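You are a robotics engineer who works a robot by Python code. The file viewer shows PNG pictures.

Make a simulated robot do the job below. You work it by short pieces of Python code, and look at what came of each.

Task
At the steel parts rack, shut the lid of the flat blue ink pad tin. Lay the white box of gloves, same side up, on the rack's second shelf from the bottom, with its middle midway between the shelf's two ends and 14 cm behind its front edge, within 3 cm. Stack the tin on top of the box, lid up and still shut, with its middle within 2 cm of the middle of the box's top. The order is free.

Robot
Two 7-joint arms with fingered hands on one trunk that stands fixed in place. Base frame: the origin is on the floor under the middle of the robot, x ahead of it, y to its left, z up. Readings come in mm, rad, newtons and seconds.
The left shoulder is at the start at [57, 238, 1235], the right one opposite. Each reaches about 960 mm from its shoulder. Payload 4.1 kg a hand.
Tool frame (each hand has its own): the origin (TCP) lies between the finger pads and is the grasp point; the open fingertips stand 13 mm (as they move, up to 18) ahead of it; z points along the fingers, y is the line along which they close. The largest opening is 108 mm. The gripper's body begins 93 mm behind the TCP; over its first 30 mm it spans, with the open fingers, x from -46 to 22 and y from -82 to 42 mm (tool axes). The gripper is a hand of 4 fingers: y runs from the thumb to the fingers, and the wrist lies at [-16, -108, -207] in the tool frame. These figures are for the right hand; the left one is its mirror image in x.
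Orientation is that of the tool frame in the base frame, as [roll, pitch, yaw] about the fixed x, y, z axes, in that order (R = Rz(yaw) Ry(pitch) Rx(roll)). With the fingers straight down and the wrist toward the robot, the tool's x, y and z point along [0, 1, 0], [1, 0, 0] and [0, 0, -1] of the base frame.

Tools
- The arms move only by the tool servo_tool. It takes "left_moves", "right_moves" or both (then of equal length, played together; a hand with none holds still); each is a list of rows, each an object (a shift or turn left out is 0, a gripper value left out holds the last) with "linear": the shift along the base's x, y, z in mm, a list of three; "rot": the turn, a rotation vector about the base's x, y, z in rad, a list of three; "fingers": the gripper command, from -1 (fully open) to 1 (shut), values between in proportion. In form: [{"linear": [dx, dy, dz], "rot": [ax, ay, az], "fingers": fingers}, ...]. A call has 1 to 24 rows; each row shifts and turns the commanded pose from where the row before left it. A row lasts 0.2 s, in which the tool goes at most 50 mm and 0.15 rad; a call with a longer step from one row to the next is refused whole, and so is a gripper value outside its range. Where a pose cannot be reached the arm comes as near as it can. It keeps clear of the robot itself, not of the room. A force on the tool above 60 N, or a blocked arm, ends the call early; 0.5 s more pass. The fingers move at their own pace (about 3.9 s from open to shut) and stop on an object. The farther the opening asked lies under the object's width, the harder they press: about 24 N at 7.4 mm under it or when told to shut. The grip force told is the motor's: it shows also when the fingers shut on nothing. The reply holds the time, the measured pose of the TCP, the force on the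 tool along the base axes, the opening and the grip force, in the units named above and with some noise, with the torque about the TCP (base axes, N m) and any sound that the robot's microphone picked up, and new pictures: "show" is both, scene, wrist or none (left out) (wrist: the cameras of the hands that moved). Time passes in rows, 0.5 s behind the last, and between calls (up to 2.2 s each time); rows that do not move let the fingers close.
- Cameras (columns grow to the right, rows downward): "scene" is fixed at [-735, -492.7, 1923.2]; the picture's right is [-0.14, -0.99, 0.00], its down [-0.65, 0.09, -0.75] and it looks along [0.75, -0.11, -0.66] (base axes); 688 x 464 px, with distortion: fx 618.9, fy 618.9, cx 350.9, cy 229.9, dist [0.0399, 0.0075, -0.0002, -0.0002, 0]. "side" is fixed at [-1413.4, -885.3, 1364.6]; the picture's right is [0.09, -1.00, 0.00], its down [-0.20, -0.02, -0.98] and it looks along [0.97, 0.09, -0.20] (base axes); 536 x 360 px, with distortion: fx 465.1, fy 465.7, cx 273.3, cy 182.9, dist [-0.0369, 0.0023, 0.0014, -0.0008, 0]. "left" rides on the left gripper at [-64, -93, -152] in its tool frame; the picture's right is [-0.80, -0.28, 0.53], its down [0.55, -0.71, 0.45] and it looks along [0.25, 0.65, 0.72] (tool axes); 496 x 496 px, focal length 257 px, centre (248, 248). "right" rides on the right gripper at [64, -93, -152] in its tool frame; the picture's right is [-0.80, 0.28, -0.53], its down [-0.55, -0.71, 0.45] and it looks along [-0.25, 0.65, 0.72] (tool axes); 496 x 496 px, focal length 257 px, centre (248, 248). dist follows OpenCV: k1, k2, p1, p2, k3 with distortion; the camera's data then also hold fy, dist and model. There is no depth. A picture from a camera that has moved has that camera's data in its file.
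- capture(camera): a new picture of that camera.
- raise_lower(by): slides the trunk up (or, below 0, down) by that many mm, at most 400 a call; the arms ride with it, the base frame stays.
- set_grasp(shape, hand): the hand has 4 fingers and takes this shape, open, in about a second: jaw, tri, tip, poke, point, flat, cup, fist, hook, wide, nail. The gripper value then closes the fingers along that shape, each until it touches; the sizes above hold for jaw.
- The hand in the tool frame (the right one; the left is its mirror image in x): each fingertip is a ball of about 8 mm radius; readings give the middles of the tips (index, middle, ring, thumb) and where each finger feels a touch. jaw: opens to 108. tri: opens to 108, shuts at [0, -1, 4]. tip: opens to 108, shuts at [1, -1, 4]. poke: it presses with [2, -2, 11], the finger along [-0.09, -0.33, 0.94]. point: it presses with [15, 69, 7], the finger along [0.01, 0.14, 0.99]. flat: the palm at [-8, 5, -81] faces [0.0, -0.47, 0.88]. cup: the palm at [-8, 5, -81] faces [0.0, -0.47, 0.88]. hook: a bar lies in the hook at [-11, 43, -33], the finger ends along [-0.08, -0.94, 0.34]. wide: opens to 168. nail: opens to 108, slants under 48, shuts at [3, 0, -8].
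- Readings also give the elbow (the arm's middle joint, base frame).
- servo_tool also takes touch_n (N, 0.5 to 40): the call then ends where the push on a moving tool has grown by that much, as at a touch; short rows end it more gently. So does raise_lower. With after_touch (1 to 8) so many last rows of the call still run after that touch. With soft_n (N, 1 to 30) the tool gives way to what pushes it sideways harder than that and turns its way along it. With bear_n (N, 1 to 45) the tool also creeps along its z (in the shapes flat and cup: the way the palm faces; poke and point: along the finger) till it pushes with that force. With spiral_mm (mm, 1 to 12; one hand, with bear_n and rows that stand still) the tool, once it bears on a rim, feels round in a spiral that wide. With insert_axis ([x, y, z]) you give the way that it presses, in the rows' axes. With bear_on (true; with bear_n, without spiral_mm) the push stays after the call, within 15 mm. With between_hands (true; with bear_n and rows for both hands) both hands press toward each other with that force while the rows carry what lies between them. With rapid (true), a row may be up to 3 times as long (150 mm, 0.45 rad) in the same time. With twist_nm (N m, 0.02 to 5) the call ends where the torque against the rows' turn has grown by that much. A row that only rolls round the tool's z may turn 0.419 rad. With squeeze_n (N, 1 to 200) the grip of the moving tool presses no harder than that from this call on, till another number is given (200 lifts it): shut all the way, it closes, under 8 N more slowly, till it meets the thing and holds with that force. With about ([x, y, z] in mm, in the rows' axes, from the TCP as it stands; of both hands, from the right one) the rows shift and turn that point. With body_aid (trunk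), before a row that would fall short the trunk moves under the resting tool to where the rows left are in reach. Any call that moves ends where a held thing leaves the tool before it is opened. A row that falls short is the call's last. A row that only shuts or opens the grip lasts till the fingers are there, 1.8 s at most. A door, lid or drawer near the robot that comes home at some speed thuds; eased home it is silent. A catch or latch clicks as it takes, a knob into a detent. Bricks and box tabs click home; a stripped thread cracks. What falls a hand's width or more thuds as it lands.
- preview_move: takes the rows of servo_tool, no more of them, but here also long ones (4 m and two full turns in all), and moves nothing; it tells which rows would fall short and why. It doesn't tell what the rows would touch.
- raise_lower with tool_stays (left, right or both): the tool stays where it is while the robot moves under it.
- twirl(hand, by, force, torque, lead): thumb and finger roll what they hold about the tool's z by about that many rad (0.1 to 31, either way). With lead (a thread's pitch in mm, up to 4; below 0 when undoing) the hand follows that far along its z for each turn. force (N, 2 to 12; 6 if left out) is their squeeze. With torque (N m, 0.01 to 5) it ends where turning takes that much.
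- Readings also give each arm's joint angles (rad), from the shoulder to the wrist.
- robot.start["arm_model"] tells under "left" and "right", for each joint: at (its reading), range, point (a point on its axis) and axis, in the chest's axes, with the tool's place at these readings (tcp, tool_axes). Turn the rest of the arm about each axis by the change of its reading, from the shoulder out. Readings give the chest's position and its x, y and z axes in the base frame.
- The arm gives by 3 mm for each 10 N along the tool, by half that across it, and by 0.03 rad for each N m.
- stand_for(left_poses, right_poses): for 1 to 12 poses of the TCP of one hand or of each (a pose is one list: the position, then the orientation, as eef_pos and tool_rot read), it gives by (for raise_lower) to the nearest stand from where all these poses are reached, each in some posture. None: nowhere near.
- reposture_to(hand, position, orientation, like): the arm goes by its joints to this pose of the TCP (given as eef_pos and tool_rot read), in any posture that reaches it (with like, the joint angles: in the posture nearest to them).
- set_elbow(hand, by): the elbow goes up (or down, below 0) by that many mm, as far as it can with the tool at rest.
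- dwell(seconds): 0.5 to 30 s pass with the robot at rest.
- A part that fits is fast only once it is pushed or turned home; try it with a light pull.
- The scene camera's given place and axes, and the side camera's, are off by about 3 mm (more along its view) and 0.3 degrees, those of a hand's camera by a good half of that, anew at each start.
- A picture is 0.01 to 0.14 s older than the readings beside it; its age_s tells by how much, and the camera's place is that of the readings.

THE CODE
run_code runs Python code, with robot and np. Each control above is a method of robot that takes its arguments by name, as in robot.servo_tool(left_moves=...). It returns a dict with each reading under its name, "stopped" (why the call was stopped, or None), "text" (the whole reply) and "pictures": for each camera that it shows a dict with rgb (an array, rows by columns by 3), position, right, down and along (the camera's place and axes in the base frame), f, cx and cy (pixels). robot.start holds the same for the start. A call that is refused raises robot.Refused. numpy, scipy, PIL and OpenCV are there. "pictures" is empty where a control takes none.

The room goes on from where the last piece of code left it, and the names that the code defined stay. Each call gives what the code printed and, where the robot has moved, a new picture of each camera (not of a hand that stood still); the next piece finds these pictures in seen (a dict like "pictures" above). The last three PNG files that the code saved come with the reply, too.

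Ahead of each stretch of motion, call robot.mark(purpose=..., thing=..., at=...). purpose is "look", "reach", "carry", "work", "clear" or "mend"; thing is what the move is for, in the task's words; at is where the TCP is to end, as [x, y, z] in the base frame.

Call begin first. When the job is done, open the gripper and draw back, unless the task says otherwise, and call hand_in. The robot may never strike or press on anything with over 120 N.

Request:
begin()

```text
The code runs in /workdir/runs/start0.
time: 0.0
left_eef_pos: [74.6, 197.5, 425.5]
left_tool_rot: [-2.384, 0.308, 2.376]
left_contact_force: [-0.2, 0.2, -0.4]
left_wrist_torque: [0.01, 0.01, 0.01]
left_grip_width: 107.7
left_gripper_force: 0.0
left_shape: jaw
left_fingertips: [[-9.0, 60.7, 4.0], [9.3, 62.2, 4.7], [27.8, 61.6, 0.7], [6.8, -60.8, 1.9]]
left_joint angles: [-0.641, 0.103, -0.227, 1.436, 0.464, -0.695, 0.513]
left_elbow: [-140.2, 255.7, 908.9]
right_eef_pos: [225.3, -344.0, 1412.6]
right_tool_rot: [3.141, -0.001, 1.573]
right_contact_force: [0.0, -0.2, -0.5]
right_wrist_torque: [-0.02, 0.0, 0.02]
right_grip_width: 107.8
right_gripper_force: 0.0
right_shape: jaw
right_fingertips: [[8.5, 60.9, 4.5], [-10.3, 61.9, 3.4], [-27.9, 61.8, 0.2], [-7.3, -61.0, 1.8]]
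right_joint angles: [1.696, 2.018, -0.424, 2.025, -0.967, 1.957, -2.412]
right_elbow: [44.9, -591.6, 1390.8]
trunk travel left (down, up): [-738.0, 202.0]
chest position: [0.8, -2.8, 1231.7]
chest axes: [[1.0, 0.0002, -0.0001], [-0.0002, 1.0, 0.0012], [0.0001, -0.0012, 1.0]]
at 0 s; pictures: scene, right, left, side
```

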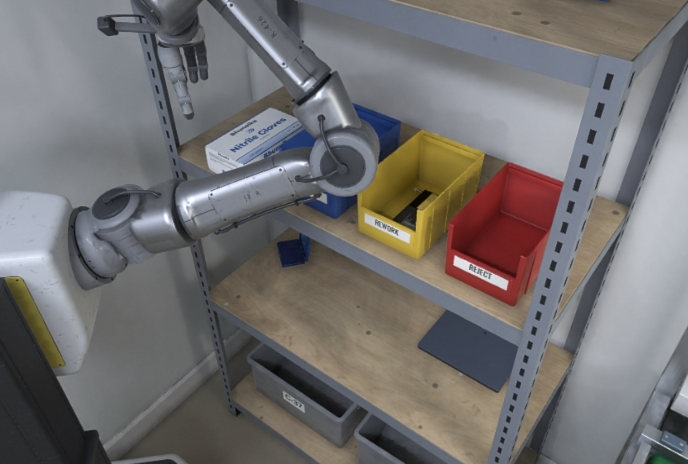

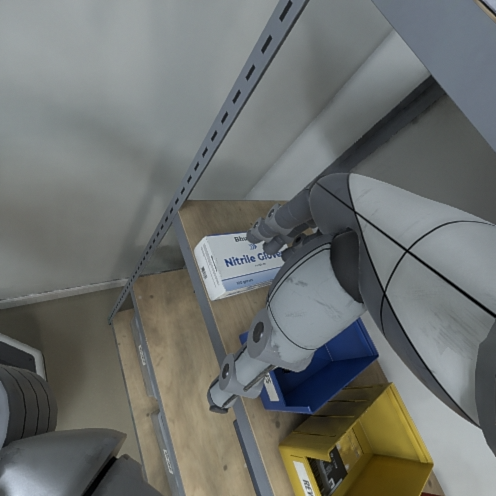

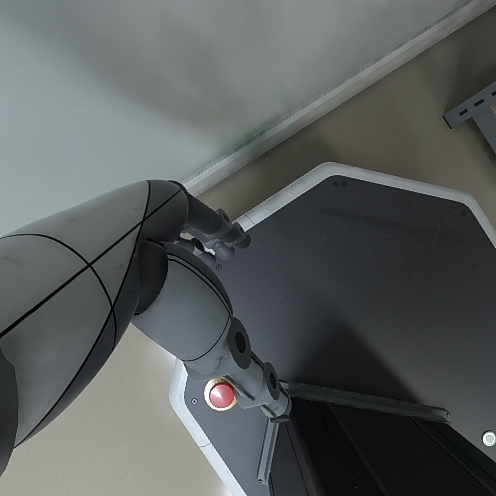

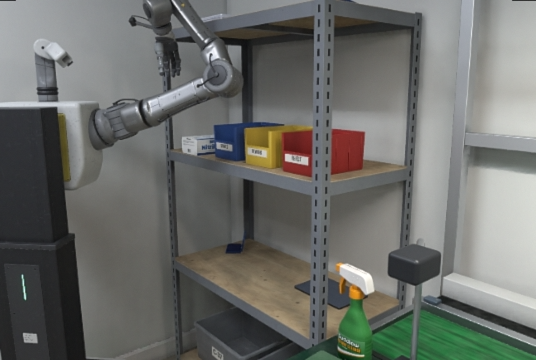

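```python
from PIL import Image
import cv2, json
st=robot.start
print(st.keys())
for k,v in st['pictures'].items():
    print(k,{a:(b if a!='rgb' else b.shape) for a,b in v.items()})
print(json.dumps(st['arm_model'],default=str))
def save(pic,name,box=None,s=2):
    im=Image.fromarray(pic['rgb'])
    if box: im=im.crop(box)
    im=im.resize((int(im.width*s),int(im.height*s)),Image.BICUBIC)
    im.save(name)
P0=st['pictures']
save(P0['scene'],'scene.png',s=2)
save(P0['side'],'side.png',s=2.5)
save(P0['right'],'right.png',s=2)
```

```text
dict_keys(['stopped', 'text', 'time', 'left_eef_pos', 'left_tool_rot', 'left_contact_force', 'left_wrist_torque', 'left_grip_width', 'left_gripper_force', 'left_shape', 'left_fingertips', 'left_joint angles', 'left_elbow', 'right_eef_pos', 'right_tool_rot', 'right_contact_force', 'right_wrist_torque', 'right_grip_width', 'right_gripper_force', 'right_shape', 'right_fingertips', 'right_joint angles', 'right_elbow', 'trunk travel left (down, up)', 'chest position', 'chest axes', 'pictures', 'arm_model'])
scene {'position': array([-735. , -492.7, 1923.2]), 'right': array([-0.1394, -0.9902,  0.    ]), 'down': array([-0.6509,  0.0916, -0.7536]), 'along': array([ 0.7462, -0.1051, -0.6573]), 'f': 618.9, 'cx': 350.9, 'cy': 229.9, 'fy': 618.9, 'dist': array([ 0.0399,  0.0075, -0.0002, -0.0002,  0.    ]), 'model': 'radial', 'age_s': 0.032, 'rgb': (464, 688, 3)}
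right {'position': array([ 131.7, -280.7, 1563.3]), 'right': array([ 0.2855, -0.7968,  0.5324]), 'down': array([-0.7034, -0.5516, -0.4484]), 'along': array([ 0.6509, -0.2464, -0.718 ]), 'f': 256.9, 'cx': 248.0, 'cy': 248.0, 'age_s': 0.03, 'rgb': (496, 496, 3)}
left {'position': array([106. , 216.1, 610.6]), 'right': array([ 0.1949, -0.979 ,  0.0594]), 'down': array([-0.9806, -0.196 , -0.0137]), 'along': array([ 0.0251, -0.0556, -0.9982]), 'f': 256.9, 'cx': 248.0, 'cy': 248.0, 'age_s': 0.038, 'rgb': (496, 496, 3)}
side {'position': array([-1413.4,  -885.3,  1364.6]), 'right': array([ 0.0939, -0.9956,  0.    ]), 'down': array([-0.2018, -0.019 , -0.9792]), 'along': array([ 0.9749,  0.0919, -0.2027]), 'f': 465.1, 'cx': 273.3, 'cy': 182.9, 'fy': 465.7, 'dist': array([-0.0369,  0.0023,  0.0014, -0.0008,  0.    ]), 'model': 'radial', 'age_s': 0.036, 'rgb': (360, 536, 3)}
{"left": {"at": [-0.64141, 0.10263, -0.22707, 1.43676, 0.46478, -0.69551, 0.51243], "range": [[-1.15192, 2.96706], [-0.40143, 2.56563], [-2.56563, 2.56563], [0.03491, 2.51327], [-2.86234, 2.86234], [-2.00713, 2.00713], [-3.00197, 3.00197]], "point": [[69.9, 167.1, 0.1], [56.8, 239.5, 4.1], [-10.5, 244.5, -88.8], [-142.3, 254.7, -324.1], [-87.8, 251.7, -419.8], [57.9, 301.5, -595.7], [65.7, 285.5, -647.8]], "axis": [[0.0, -0.9557, -0.2944], [0.8014, 0.1761, -0.5717], [0.5865, -0.0438, 0.8087], [-0.066, -0.9978, -0.0062], [-0.7216, 0.0435, 0.6909], [0.2498, -0.9144, 0.3185], [-0.1403, 0.2912, 0.9463]], "slides": [false, false, false, false, false, false, false], "tcp": [74.2, 197.3, -804.7], "tool_axes": [[-0.6875, 0.6592, -0.3048], [0.6535, 0.3784, -0.6555], [-0.3168, -0.6498, -0.6909]]}, "right": {"at": [1.69629, 2.01812, -0.42394, 2.02388, -0.96674, 1.95617, -2.41205], "range": [[-1.15192, 2.96706], [-0.40143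, 2.56563], [-2.56563, 2.56563], [0.03491, 2.51327], [-2.86234, 2.86234], [-2.00713, 2.00713], [-3.00197, 3.00197]], "point": [[69.9, -164.2, 0.5], [91.4, -230.5, 24.0], [74.7, -339.6, 55.6], [44.8, -587.2, 158.9], [78.9, -545.6, 255.2], [116.9, -358.2, 389.6], [150.0, -358.2, 345.7]], "axis": [[0.0, -0.955, 0.2967], [0.1252, -0.2943, -0.9475], [-0.1458, -0.9501, 0.2759], [-0.946, 0.2155, 0.2423], [0.3242, 0.6187, 0.7156], [-0.5338, 0.7442, -0.4016], [0.6019, 0.0007, -0.7986]], "slides": [false, false, false, false, false, false, false], "tcp": [225.1, -341.9, 182.7], "tool_axes": [[-0.002, 1.0, -0.0006], [1.0, 0.002, 0.0001], [0.0001, -0.0006, -1.0]]}}
at 0 s; pictures: scene.png, side.png, right.png
```

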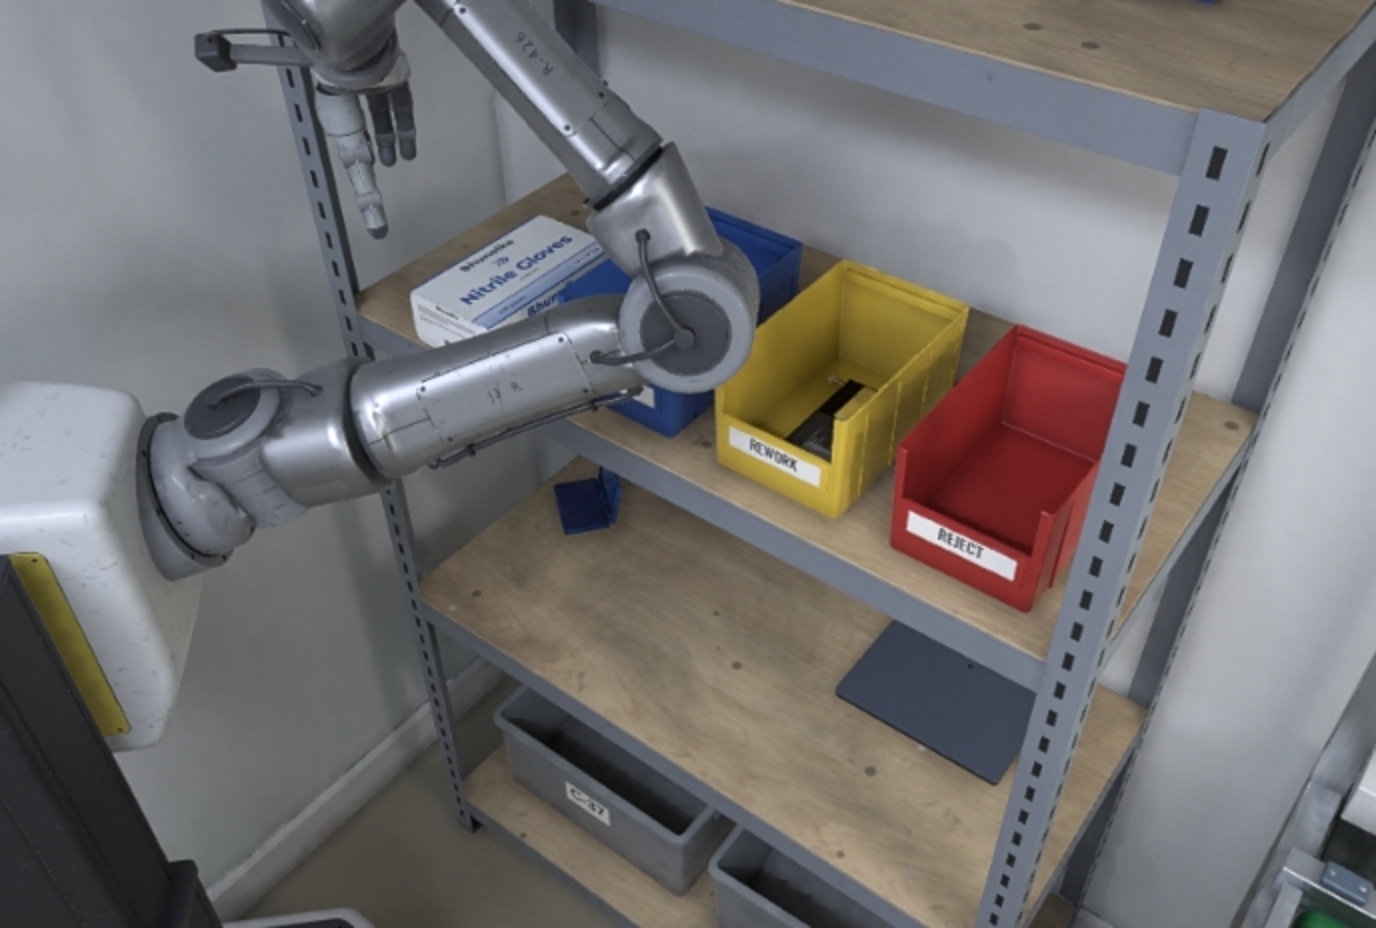

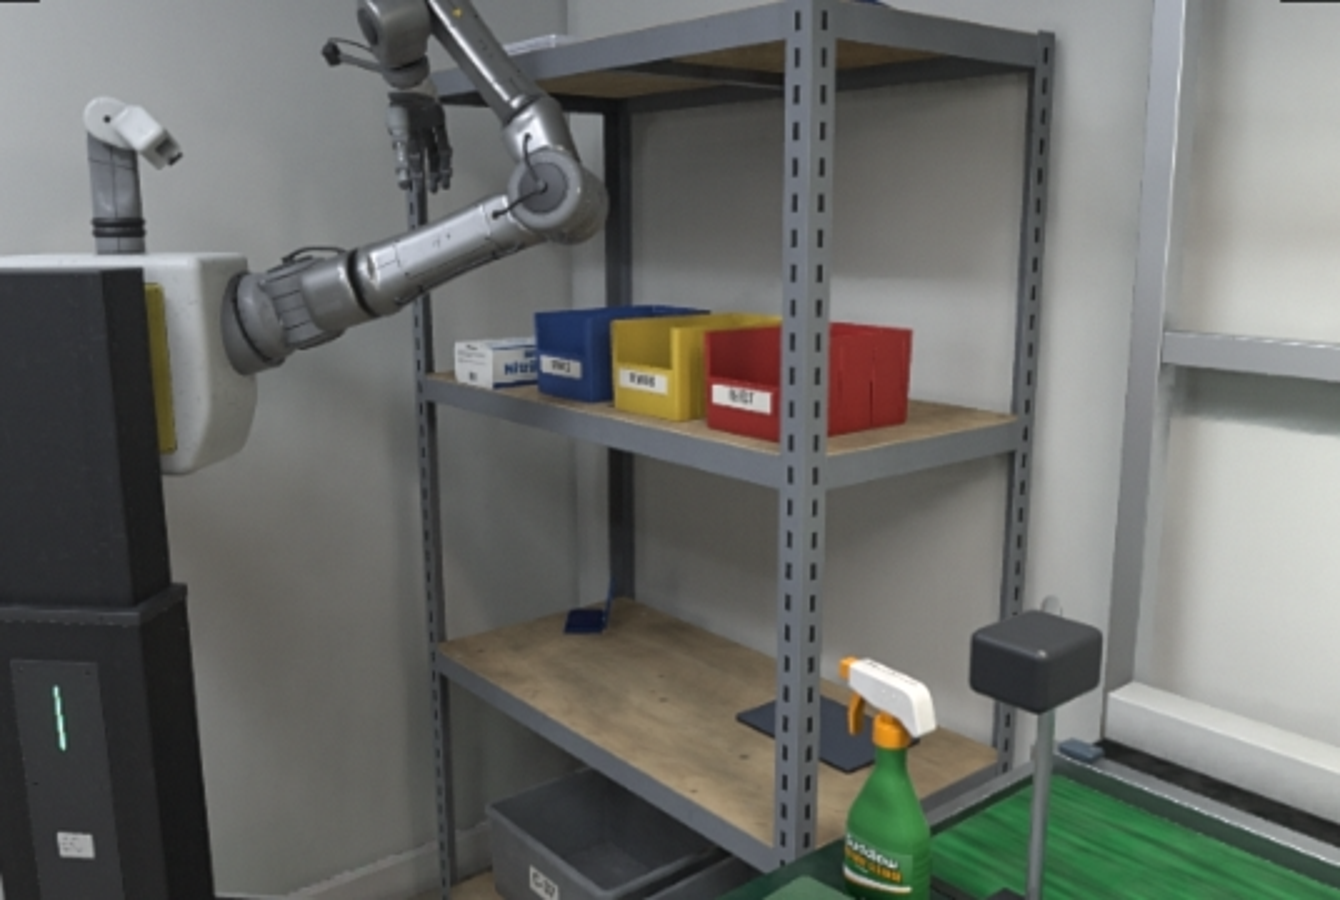

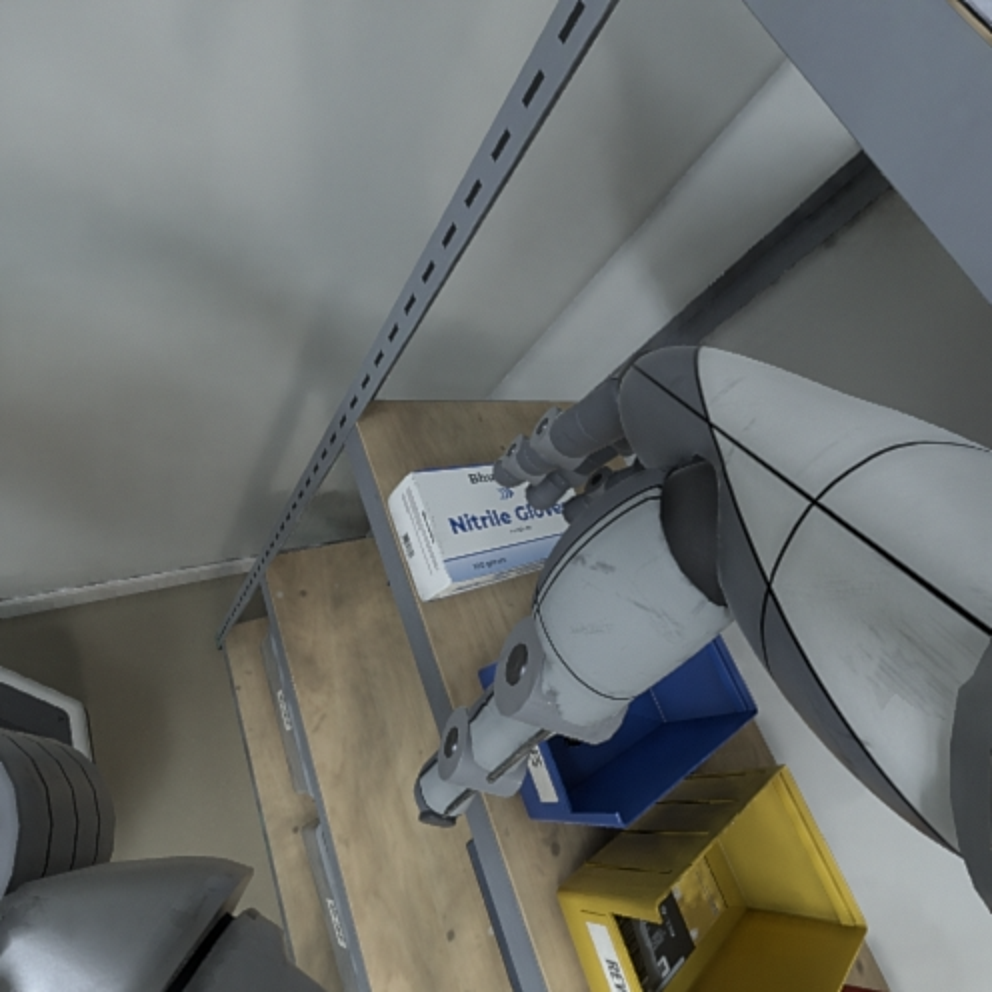

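```python
def cap(cam,n=6):
    ims=[]
    for i in range(n):
        r=robot.capture(camera=cam)
        p=r['pictures'][cam]; ims.append(p['rgb'].astype(float))
    p=dict(p); p['rgb']=np.clip(np.mean(ims,0)+.5,0,255).astype(np.uint8)
    return p
def KD(p):
    K=np.array([[p['f'],0,p['cx']],[0,p.get('fy',p['f']),p['cy']],[0,0,1.]])
    D=np.array(p.get('dist',np.zeros(5)),float)
    return K,D
def RC(p): return np.array([p['right'],p['down'],p['along']],float)
def ray(p,uv):
    K,D=KD(p)
    x=cv2.undistortPoints(np.array([[uv]],float),K,D)[0,0]
    d=RC(p).T@np.array([x[0],x[1],1.]); return np.array(p['position'],float),d/np.linalg.norm(d)
def proj(p,X):
    K,D=KD(p); X=np.atleast_2d(np.array(X,float))
    c=(X-p['position'])@RC(p).T
    return cv2.projectPoints(c,np.zeros(3),np.zeros(3),K,D)[0][:,0]
def tri(obs):
    A=np.zeros((3,3));b=np.zeros(3)
    for p,uv in obs:
        o,d=ray(p,uv);M=np.eye(3)-np.outer(d,d);A+=M;b+=M@o
    X=np.linalg.solve(A,b)
    return X,[np.round(proj(p,X)[0]-uv,1) for p,uv in obs]
def onz(p,uv,z):
    o,d=ray(p,uv);return o+d*(z-o[2])/d[2]
from PIL import ImageDraw
def zoom(p,name,box,s=10,gamma=1.0,pts=None,lines=None,step=10):
    a=p['rgb'][box[1]:box[3],box[0]:box[2]].astype(float)/255
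    a=(a**gamma*255).astype(np.uint8)
    im=Image.fromarray(a).resize((int(a.shape[1]*s),int(a.shape[0]*s)),Image.BICUBIC)
    d=ImageDraw.Draw(im)
    f=lambda u,v:((u-box[0]+.5)*s,(v-box[1]+.5)*s)
    for u in range((box[0]//step+1)*step,box[2],step):
        x=f(u,0)[0]; d.line([(x,0),(x,8)],fill='yellow'); d.text((x-8,9),str(u),fill='yellow')
    for v in range((box[1]//step+1)*step,box[3],step):
        y=f(0,v)[1]; d.line([(0,y),(8,y)],fill='yellow'); d.text((10,y-5),str(v),fill='yellow')
    if pts is not None:
        for u,v in proj(p,pts):
            x,y=f(u,v); d.ellipse([x-3,y-3,x+3,y+3],outline='red')
    if lines is not None:
        for A,B in lines:
            q=proj(p,np.linspace(A,B,8)); d.line([f(*w) for w in q],fill='red')
    im.save(name); return im
S=cap('scene',10);D_=cap('side',10);Rr=cap('right',10)
zoom(S,'a.png',(260,220,330,280),14,0.55)
zoom(D_,'b.png',(210,218,265,265),18,0.55)
zoom(S,'c.png',(170,85,320,200),7)
```

```text
at 0 s; pictures: a.png, b.png, c.png
```

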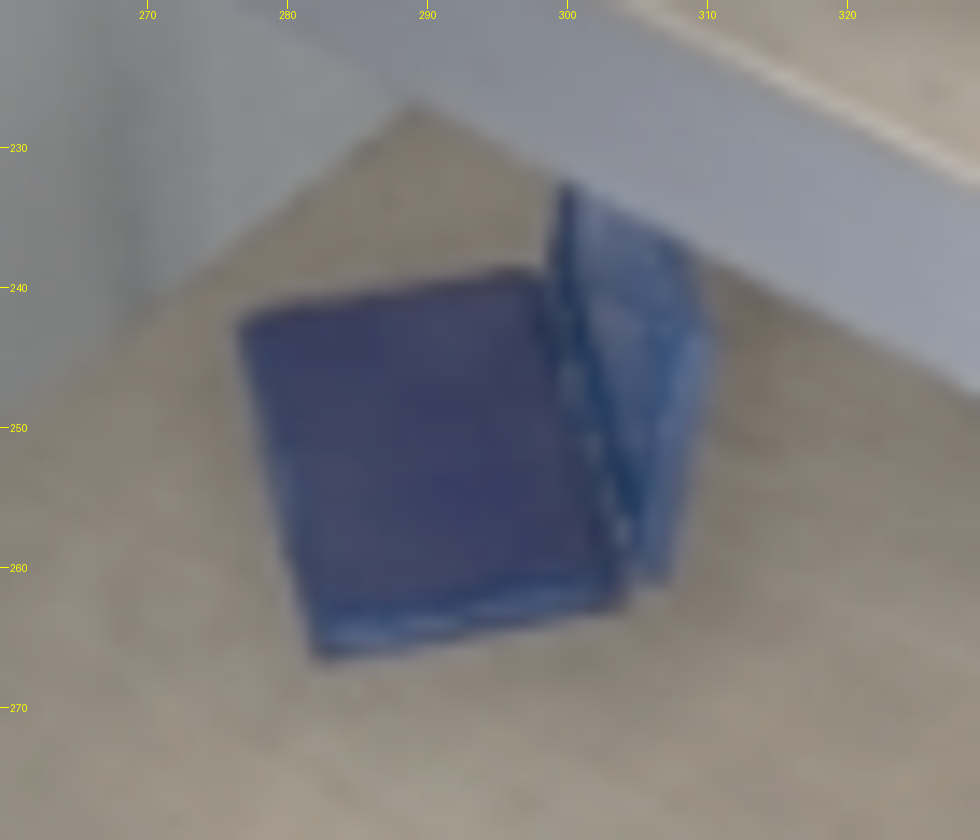

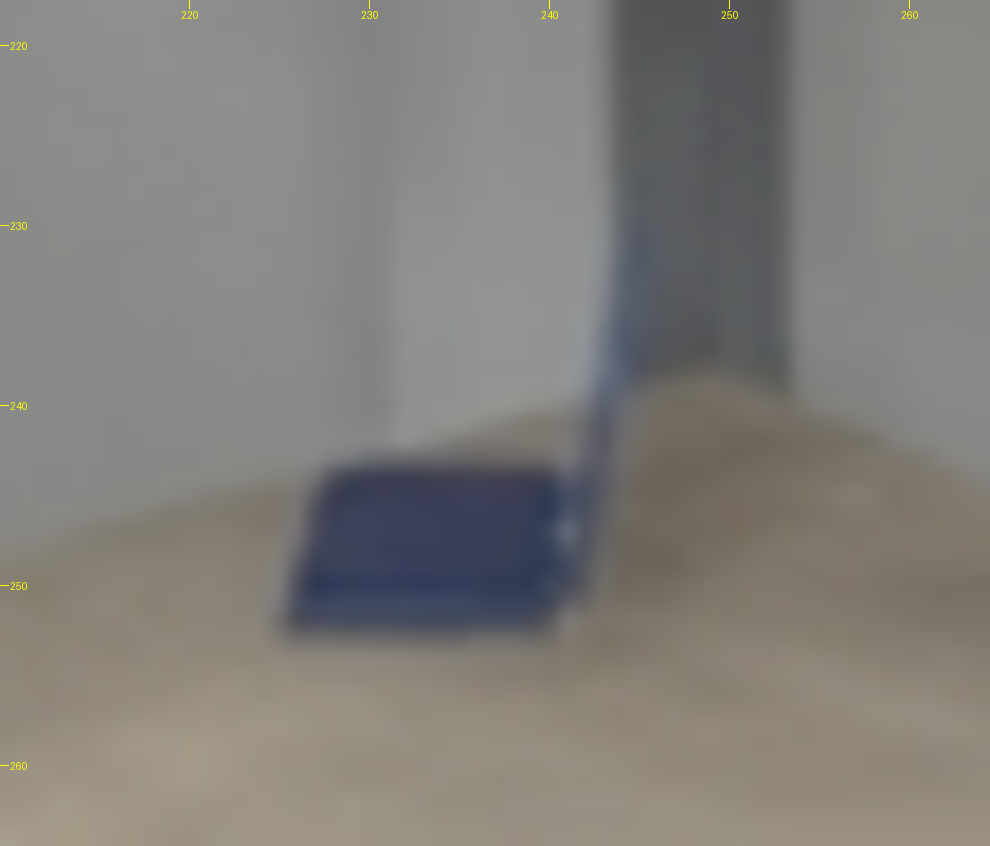

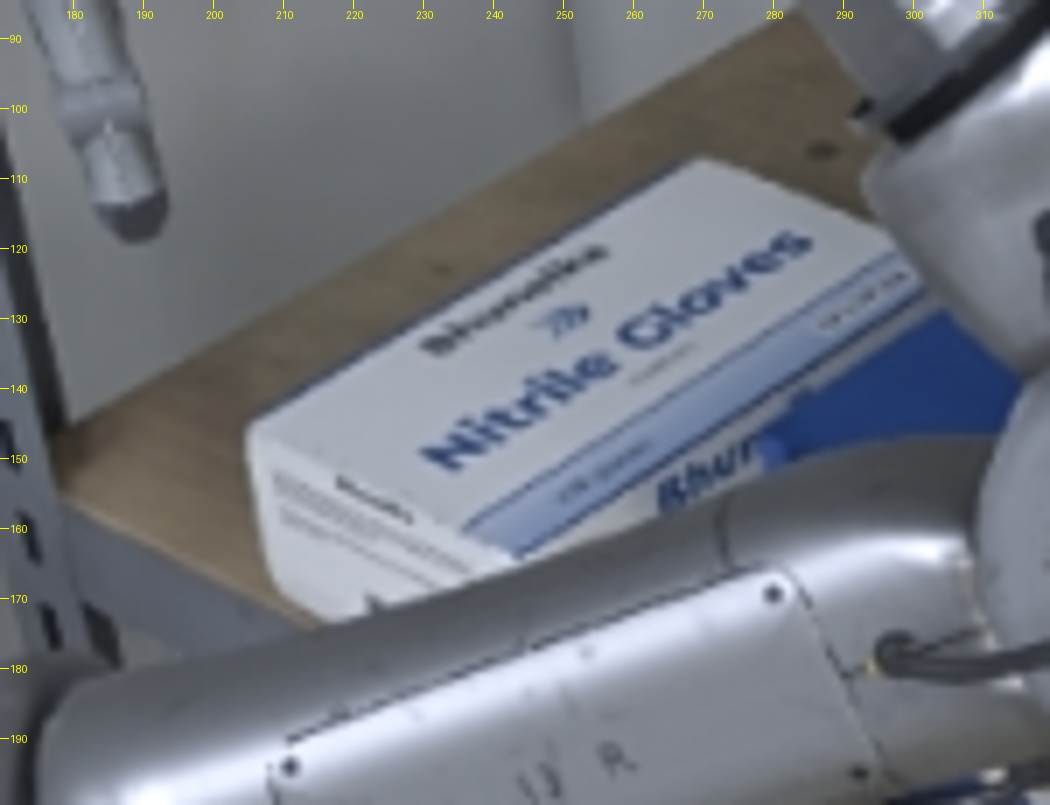

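```python
zoom(D_,'a.png',(160,118,240,175),13,0.8)
zoom(Rr,'b.png',(160,185,300,320),7,0.9)
zoom(S,'c.png',(190,265,250,330),14,0.7)
```

```text
at 0 s; pictures: a.png, b.png, c.png
```

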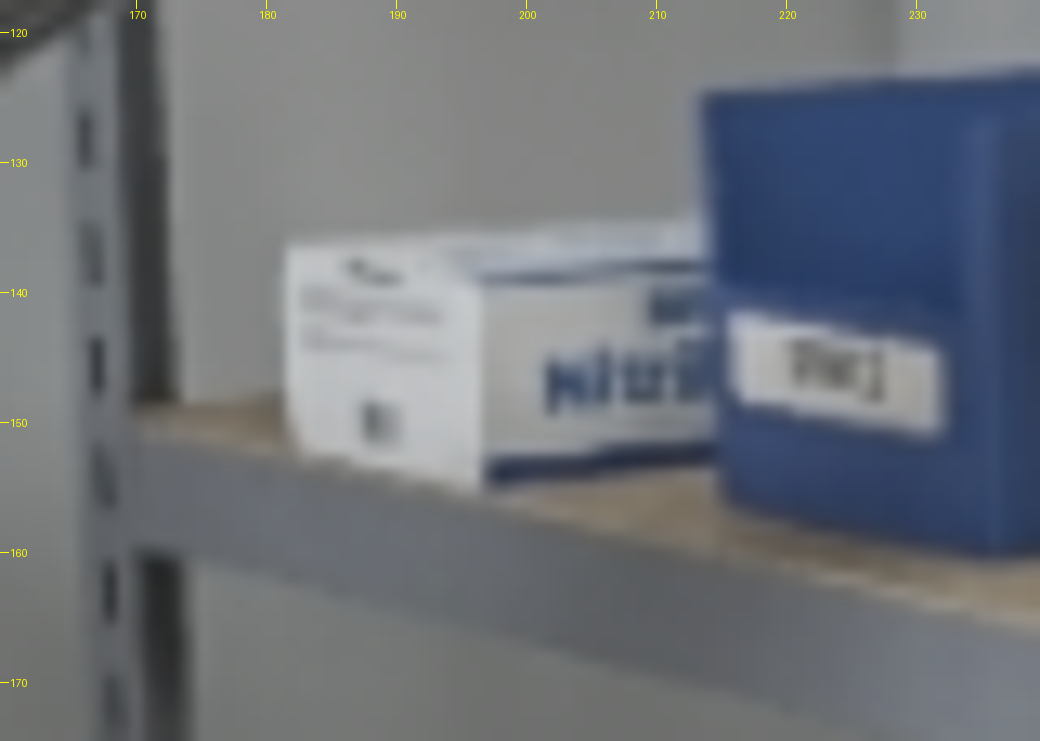

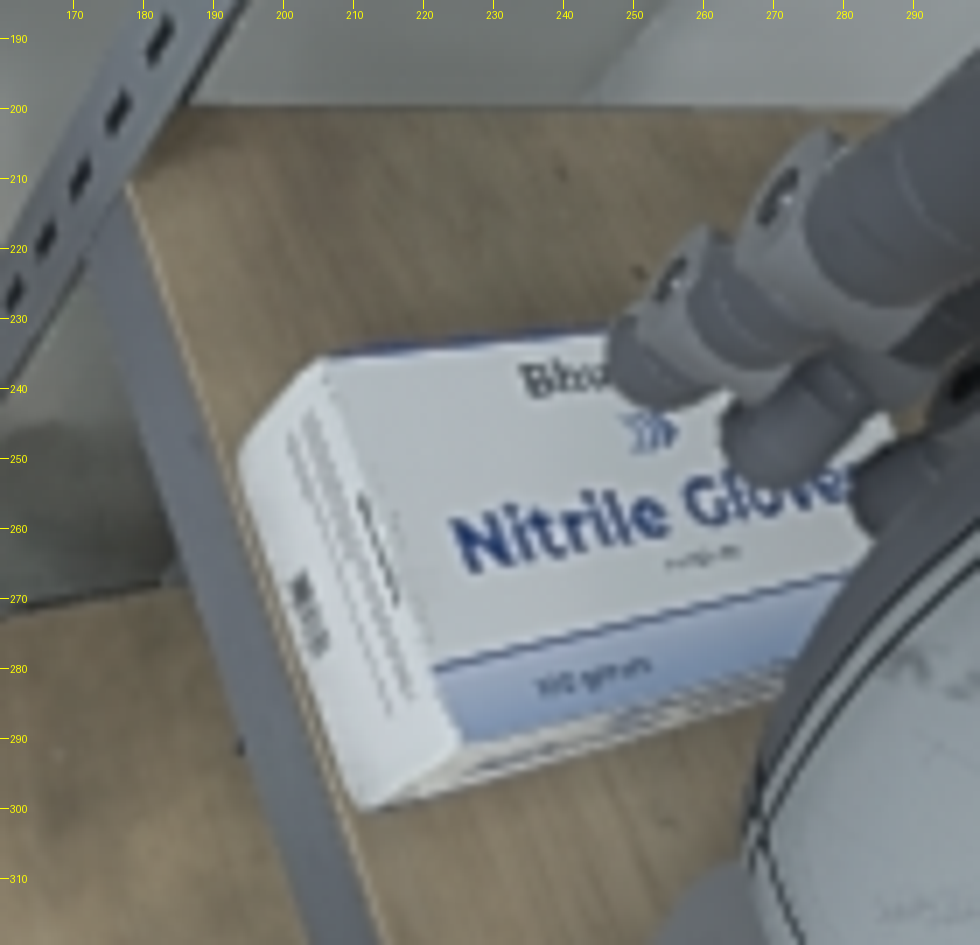

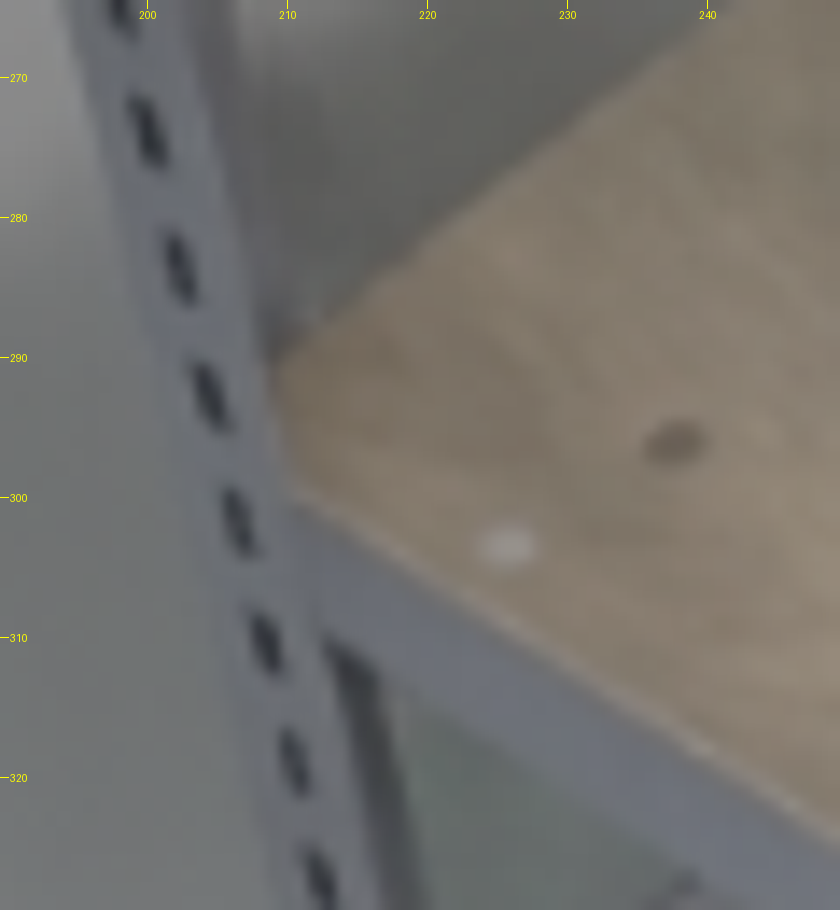

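```python
zoom(D_,'a.png',(160,230,420,360),5,0.8)
zoom(S,'b.png',(440,180,660,464),4,0.8,step=20)
zoom(D_,'c.png',(280,120,430,210),8,0.8)
```

```text
at 0 s; pictures: a.png, b.png, c.png
```

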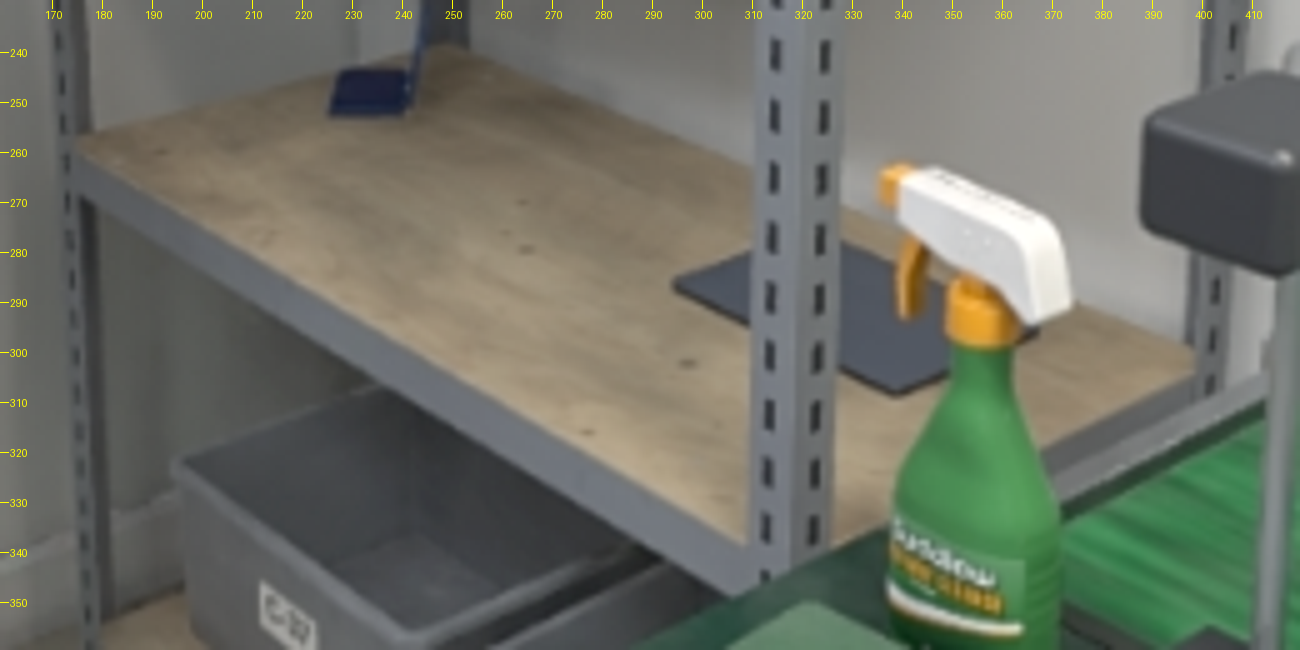

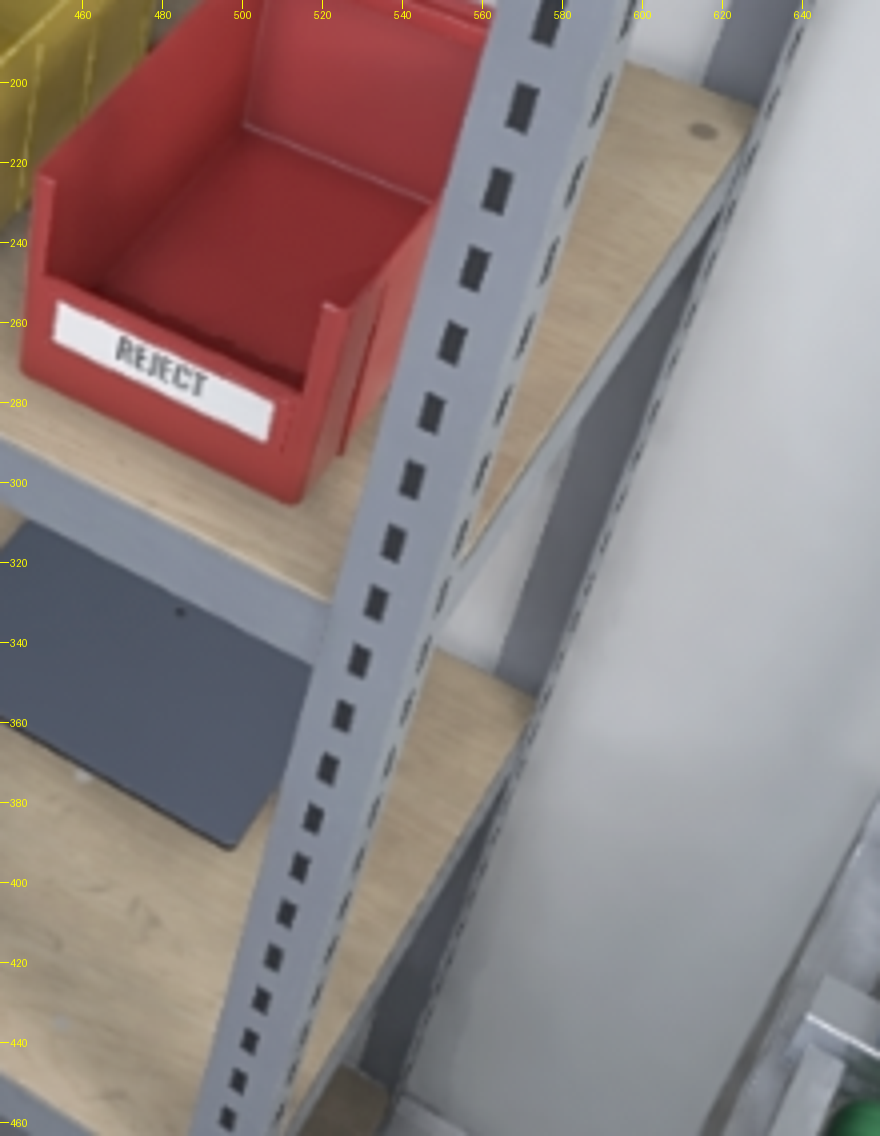

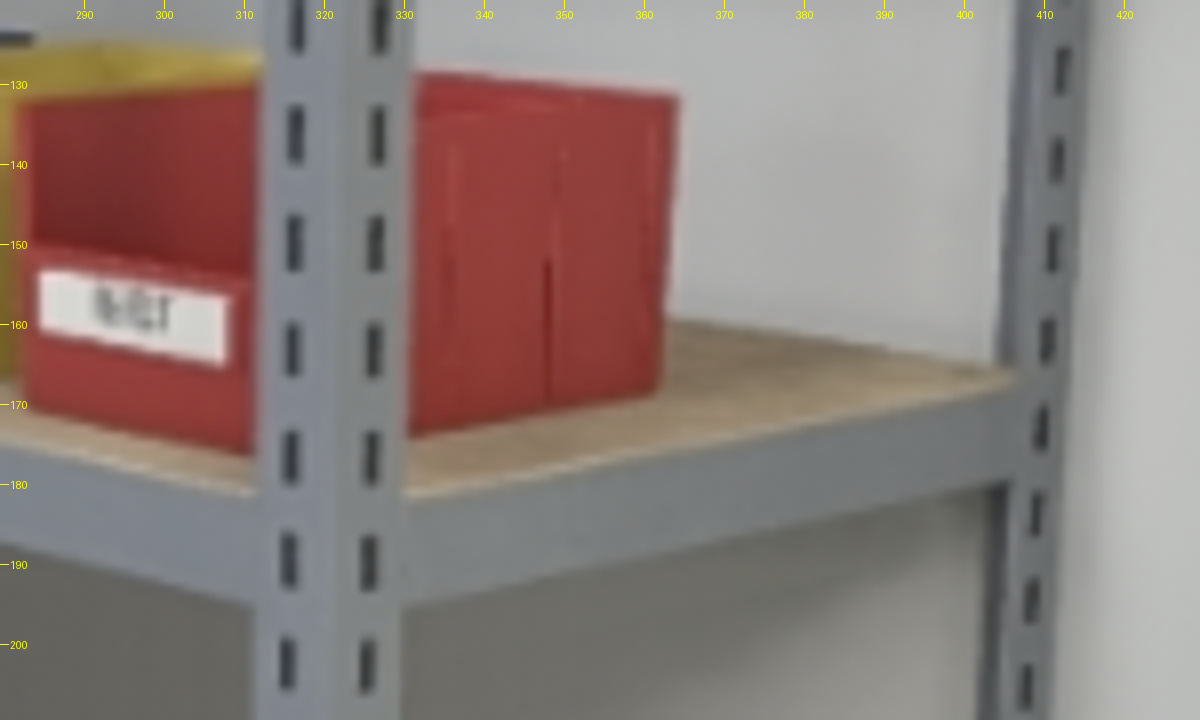

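```python
np.set_printoptions(precision=1,suppress=True,linewidth=150)
T={
'box FL top':[(S,(205,145.5)),(D_,(181.5,136.3)),(Rr,(205.3,235.3))],
'box FR top':[(S,(243,164.5)),(D_,(196.5,139.3)),(Rr,(225.3,290.6))],
'box FL bot':[(S,(208.5,169)),(D_,(182.3,152)),(Rr,(193.3,250))],
'box FR bot':[(D_,(196.8,155.4)),(Rr,(211,300.5))],
'sh3 FL post':[(S,(178.3,155.5)),(D_,(169.8,150.7)),(Rr,(177.5,210.5))],
'sh2 FL post':[(S,(210.3,299.5)),(D_,(175,260.3))],
'knot1':[(S,(237.7,296.2)),(D_,(191.7,259.7))],
'knot2':[(S,(368,332.3)),(D_,(264.7,279.3))],
'knot3':[(S,(434.7,385.3)),(D_,(296.8,302.1))],
'knot4':[(S,(420,427.2)),(D_,(276.8,315.8))],
'tab1':[(S,(417.7,345)),(D_,(293.8,286.5))],
'tab2':[(S,(497.3,391.5)),(D_,(338.6,308.2))],
'tin NL bot':[(S,(282,266.7)),(D_,(225.2,253))],
'tin NR bot':[(S,(304.3,263)),(D_,(240.2,252.8))],
'tin FL top':[(S,(276.3,242.2)),(D_,(227.3,243.4))],
'lid near top':[(S,(310,243)),(D_,(244.3,237))],
'sh3 FR post':[(S,(521.5,330)),(D_,(311.3,181.2))],
'sh3 FR post low':[(S,(517,346)),(D_,(311,195))],
'red label':[(S,(506.5,289.7)),(D_,(307.7,165.2))],
'red bot':[(S,(444.5,272.5)),(D_,(282.2,170.5))],
'sh3 BR':[(S,(626,213)),(D_,(406.3,167.3))],
}
W={}
for k,o in T.items():
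    X,e=tri(o);W[k]=X;print(k,X,e)
```

```text
box FL top [ 457.3 -329.4 1162.6] [array([-2.5, -0.6]), array([0.2, 0.5]), array([1.7, 1.4])]
box FR top [ 376.5 -412.9 1159.7] [array([-1.7, -0.6]), array([0.1, 0.5]), array([1.5, 1. ])]
box FL bot [ 457.8 -329.2 1097.9] [array([-1.5, -0.3]), array([0. , 0.3]), array([1.3, 0.8])]
box FR bot [ 377.4 -410.4 1097.1] [array([-0.3,  0.1]), array([0.6, 0.1])]
sh3 FL post [ 529.  -254.1 1093.3] [array([-2.5, -0.1]), array([0.3, 0.2]), array([1.7, 1.2])]
sh2 FL post [ 523.3 -258.7  597. ] [array([-0.9,  0.5]), array([ 0.6, -0.2])]
knot1 [ 517.6 -337.7  605.1] [array([-0.8,  0.5]), array([ 0.6, -0.2])]
knot2 [ 334.  -688.1  604.9] [array([-0.8,  0.5]), array([ 0.6, -0.2])]
knot3 [ 143.5 -826.4  604.7] [array([-0.9,  0.6]), array([ 0.7, -0.3])]
knot4 [  34.5 -763.6  604.7] [array([-1. ,  0.7]), array([ 0.8, -0.3])]
tab1 [ 269.6 -810.1  608.4] [array([-1.2,  0.8]), array([ 0.9, -0.4])]
tab2 [ 102.7 -974.5  608. ] [array([-0.9,  0.6]), array([ 0.7, -0.4])]
tin NL bot [ 622.4 -470.1  603.3] [array([-0.9,  0.5]), array([ 0.7, -0.2])]
tin NR bot [ 628.7 -539.2  604.1] [array([-0.6,  0.4]), array([ 0.5, -0.2])]
tin FL top [ 723.5 -459.8  614.9] [array([-0.5,  0.3]), array([ 0.4, -0.1])]
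lid near top [ 631.  -559.8  681.6] [array([-0.8,  0.5]), array([ 0.6, -0.2])]
sh3 FR post [ -98.3 -873.2 1099.5] [array([-1.2,  0.7]), array([ 0.8, -0.4])]
sh3 FR post low [ -99.8 -872.6 1058.9] [array([-0.9,  0.5]), array([ 0.6, -0.3])]
red label [ -37.  -861.3 1135.9] [array([-1.4,  0.8]), array([ 0.8, -0.5])]
red bot [  51.4 -777.9 1102.2] [array([-1. ,  0.6]), array([ 0.7, -0.3])]
sh3 BR [  170.2 -1191.4  1100.3] [array([-1.6,  0.9]), array([ 0.9, -0.6])]
at 0 s; pictures: none, as the robot has not moved
```

```python
from scipy.spatial.transform import Rotation as Rot
def Rof(rpy): return Rot.from_euler('xyz',rpy).as_matrix()
def tips(r,h='right'):
    return np.array(r[h+'_eef_pos'])+np.array(r[h+'_fingertips'])@Rof(r[h+'_tool_rot']).T
tp=tips(st);print(tp,proj(S,tp),proj(D_,tp),proj(Rr,tp))
zoom(S,'a.png',(160,50,230,125),12,0.7,pts=tp)
zoom(D_,'b.png',(145,45,195,90),18,0.7,pts=tp)
zoom(Rr,'c.png',(180,210,320,430),4.5,0.8,pts=tp)
```

```text
[[ 286.2 -335.4 1408.1]
 [ 287.2 -354.2 1409.2]
 [ 287.2 -371.8 1412.4]
 [ 164.3 -351.4 1410.8]] [[179.7  79.4]
 [190.7  77.9]
 [200.6  75.6]
 [184.8 113.3]] [[167.5  74.8]
 [172.5  74.5]
 [177.2  73.6]
 [160.8  73.2]] [[253.8 237.8]
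 [271.4 248.2]
 [288.5 257.5]
 [221.1 394.4]]
at 0 s; pictures: a.png, b.png, c.png
```

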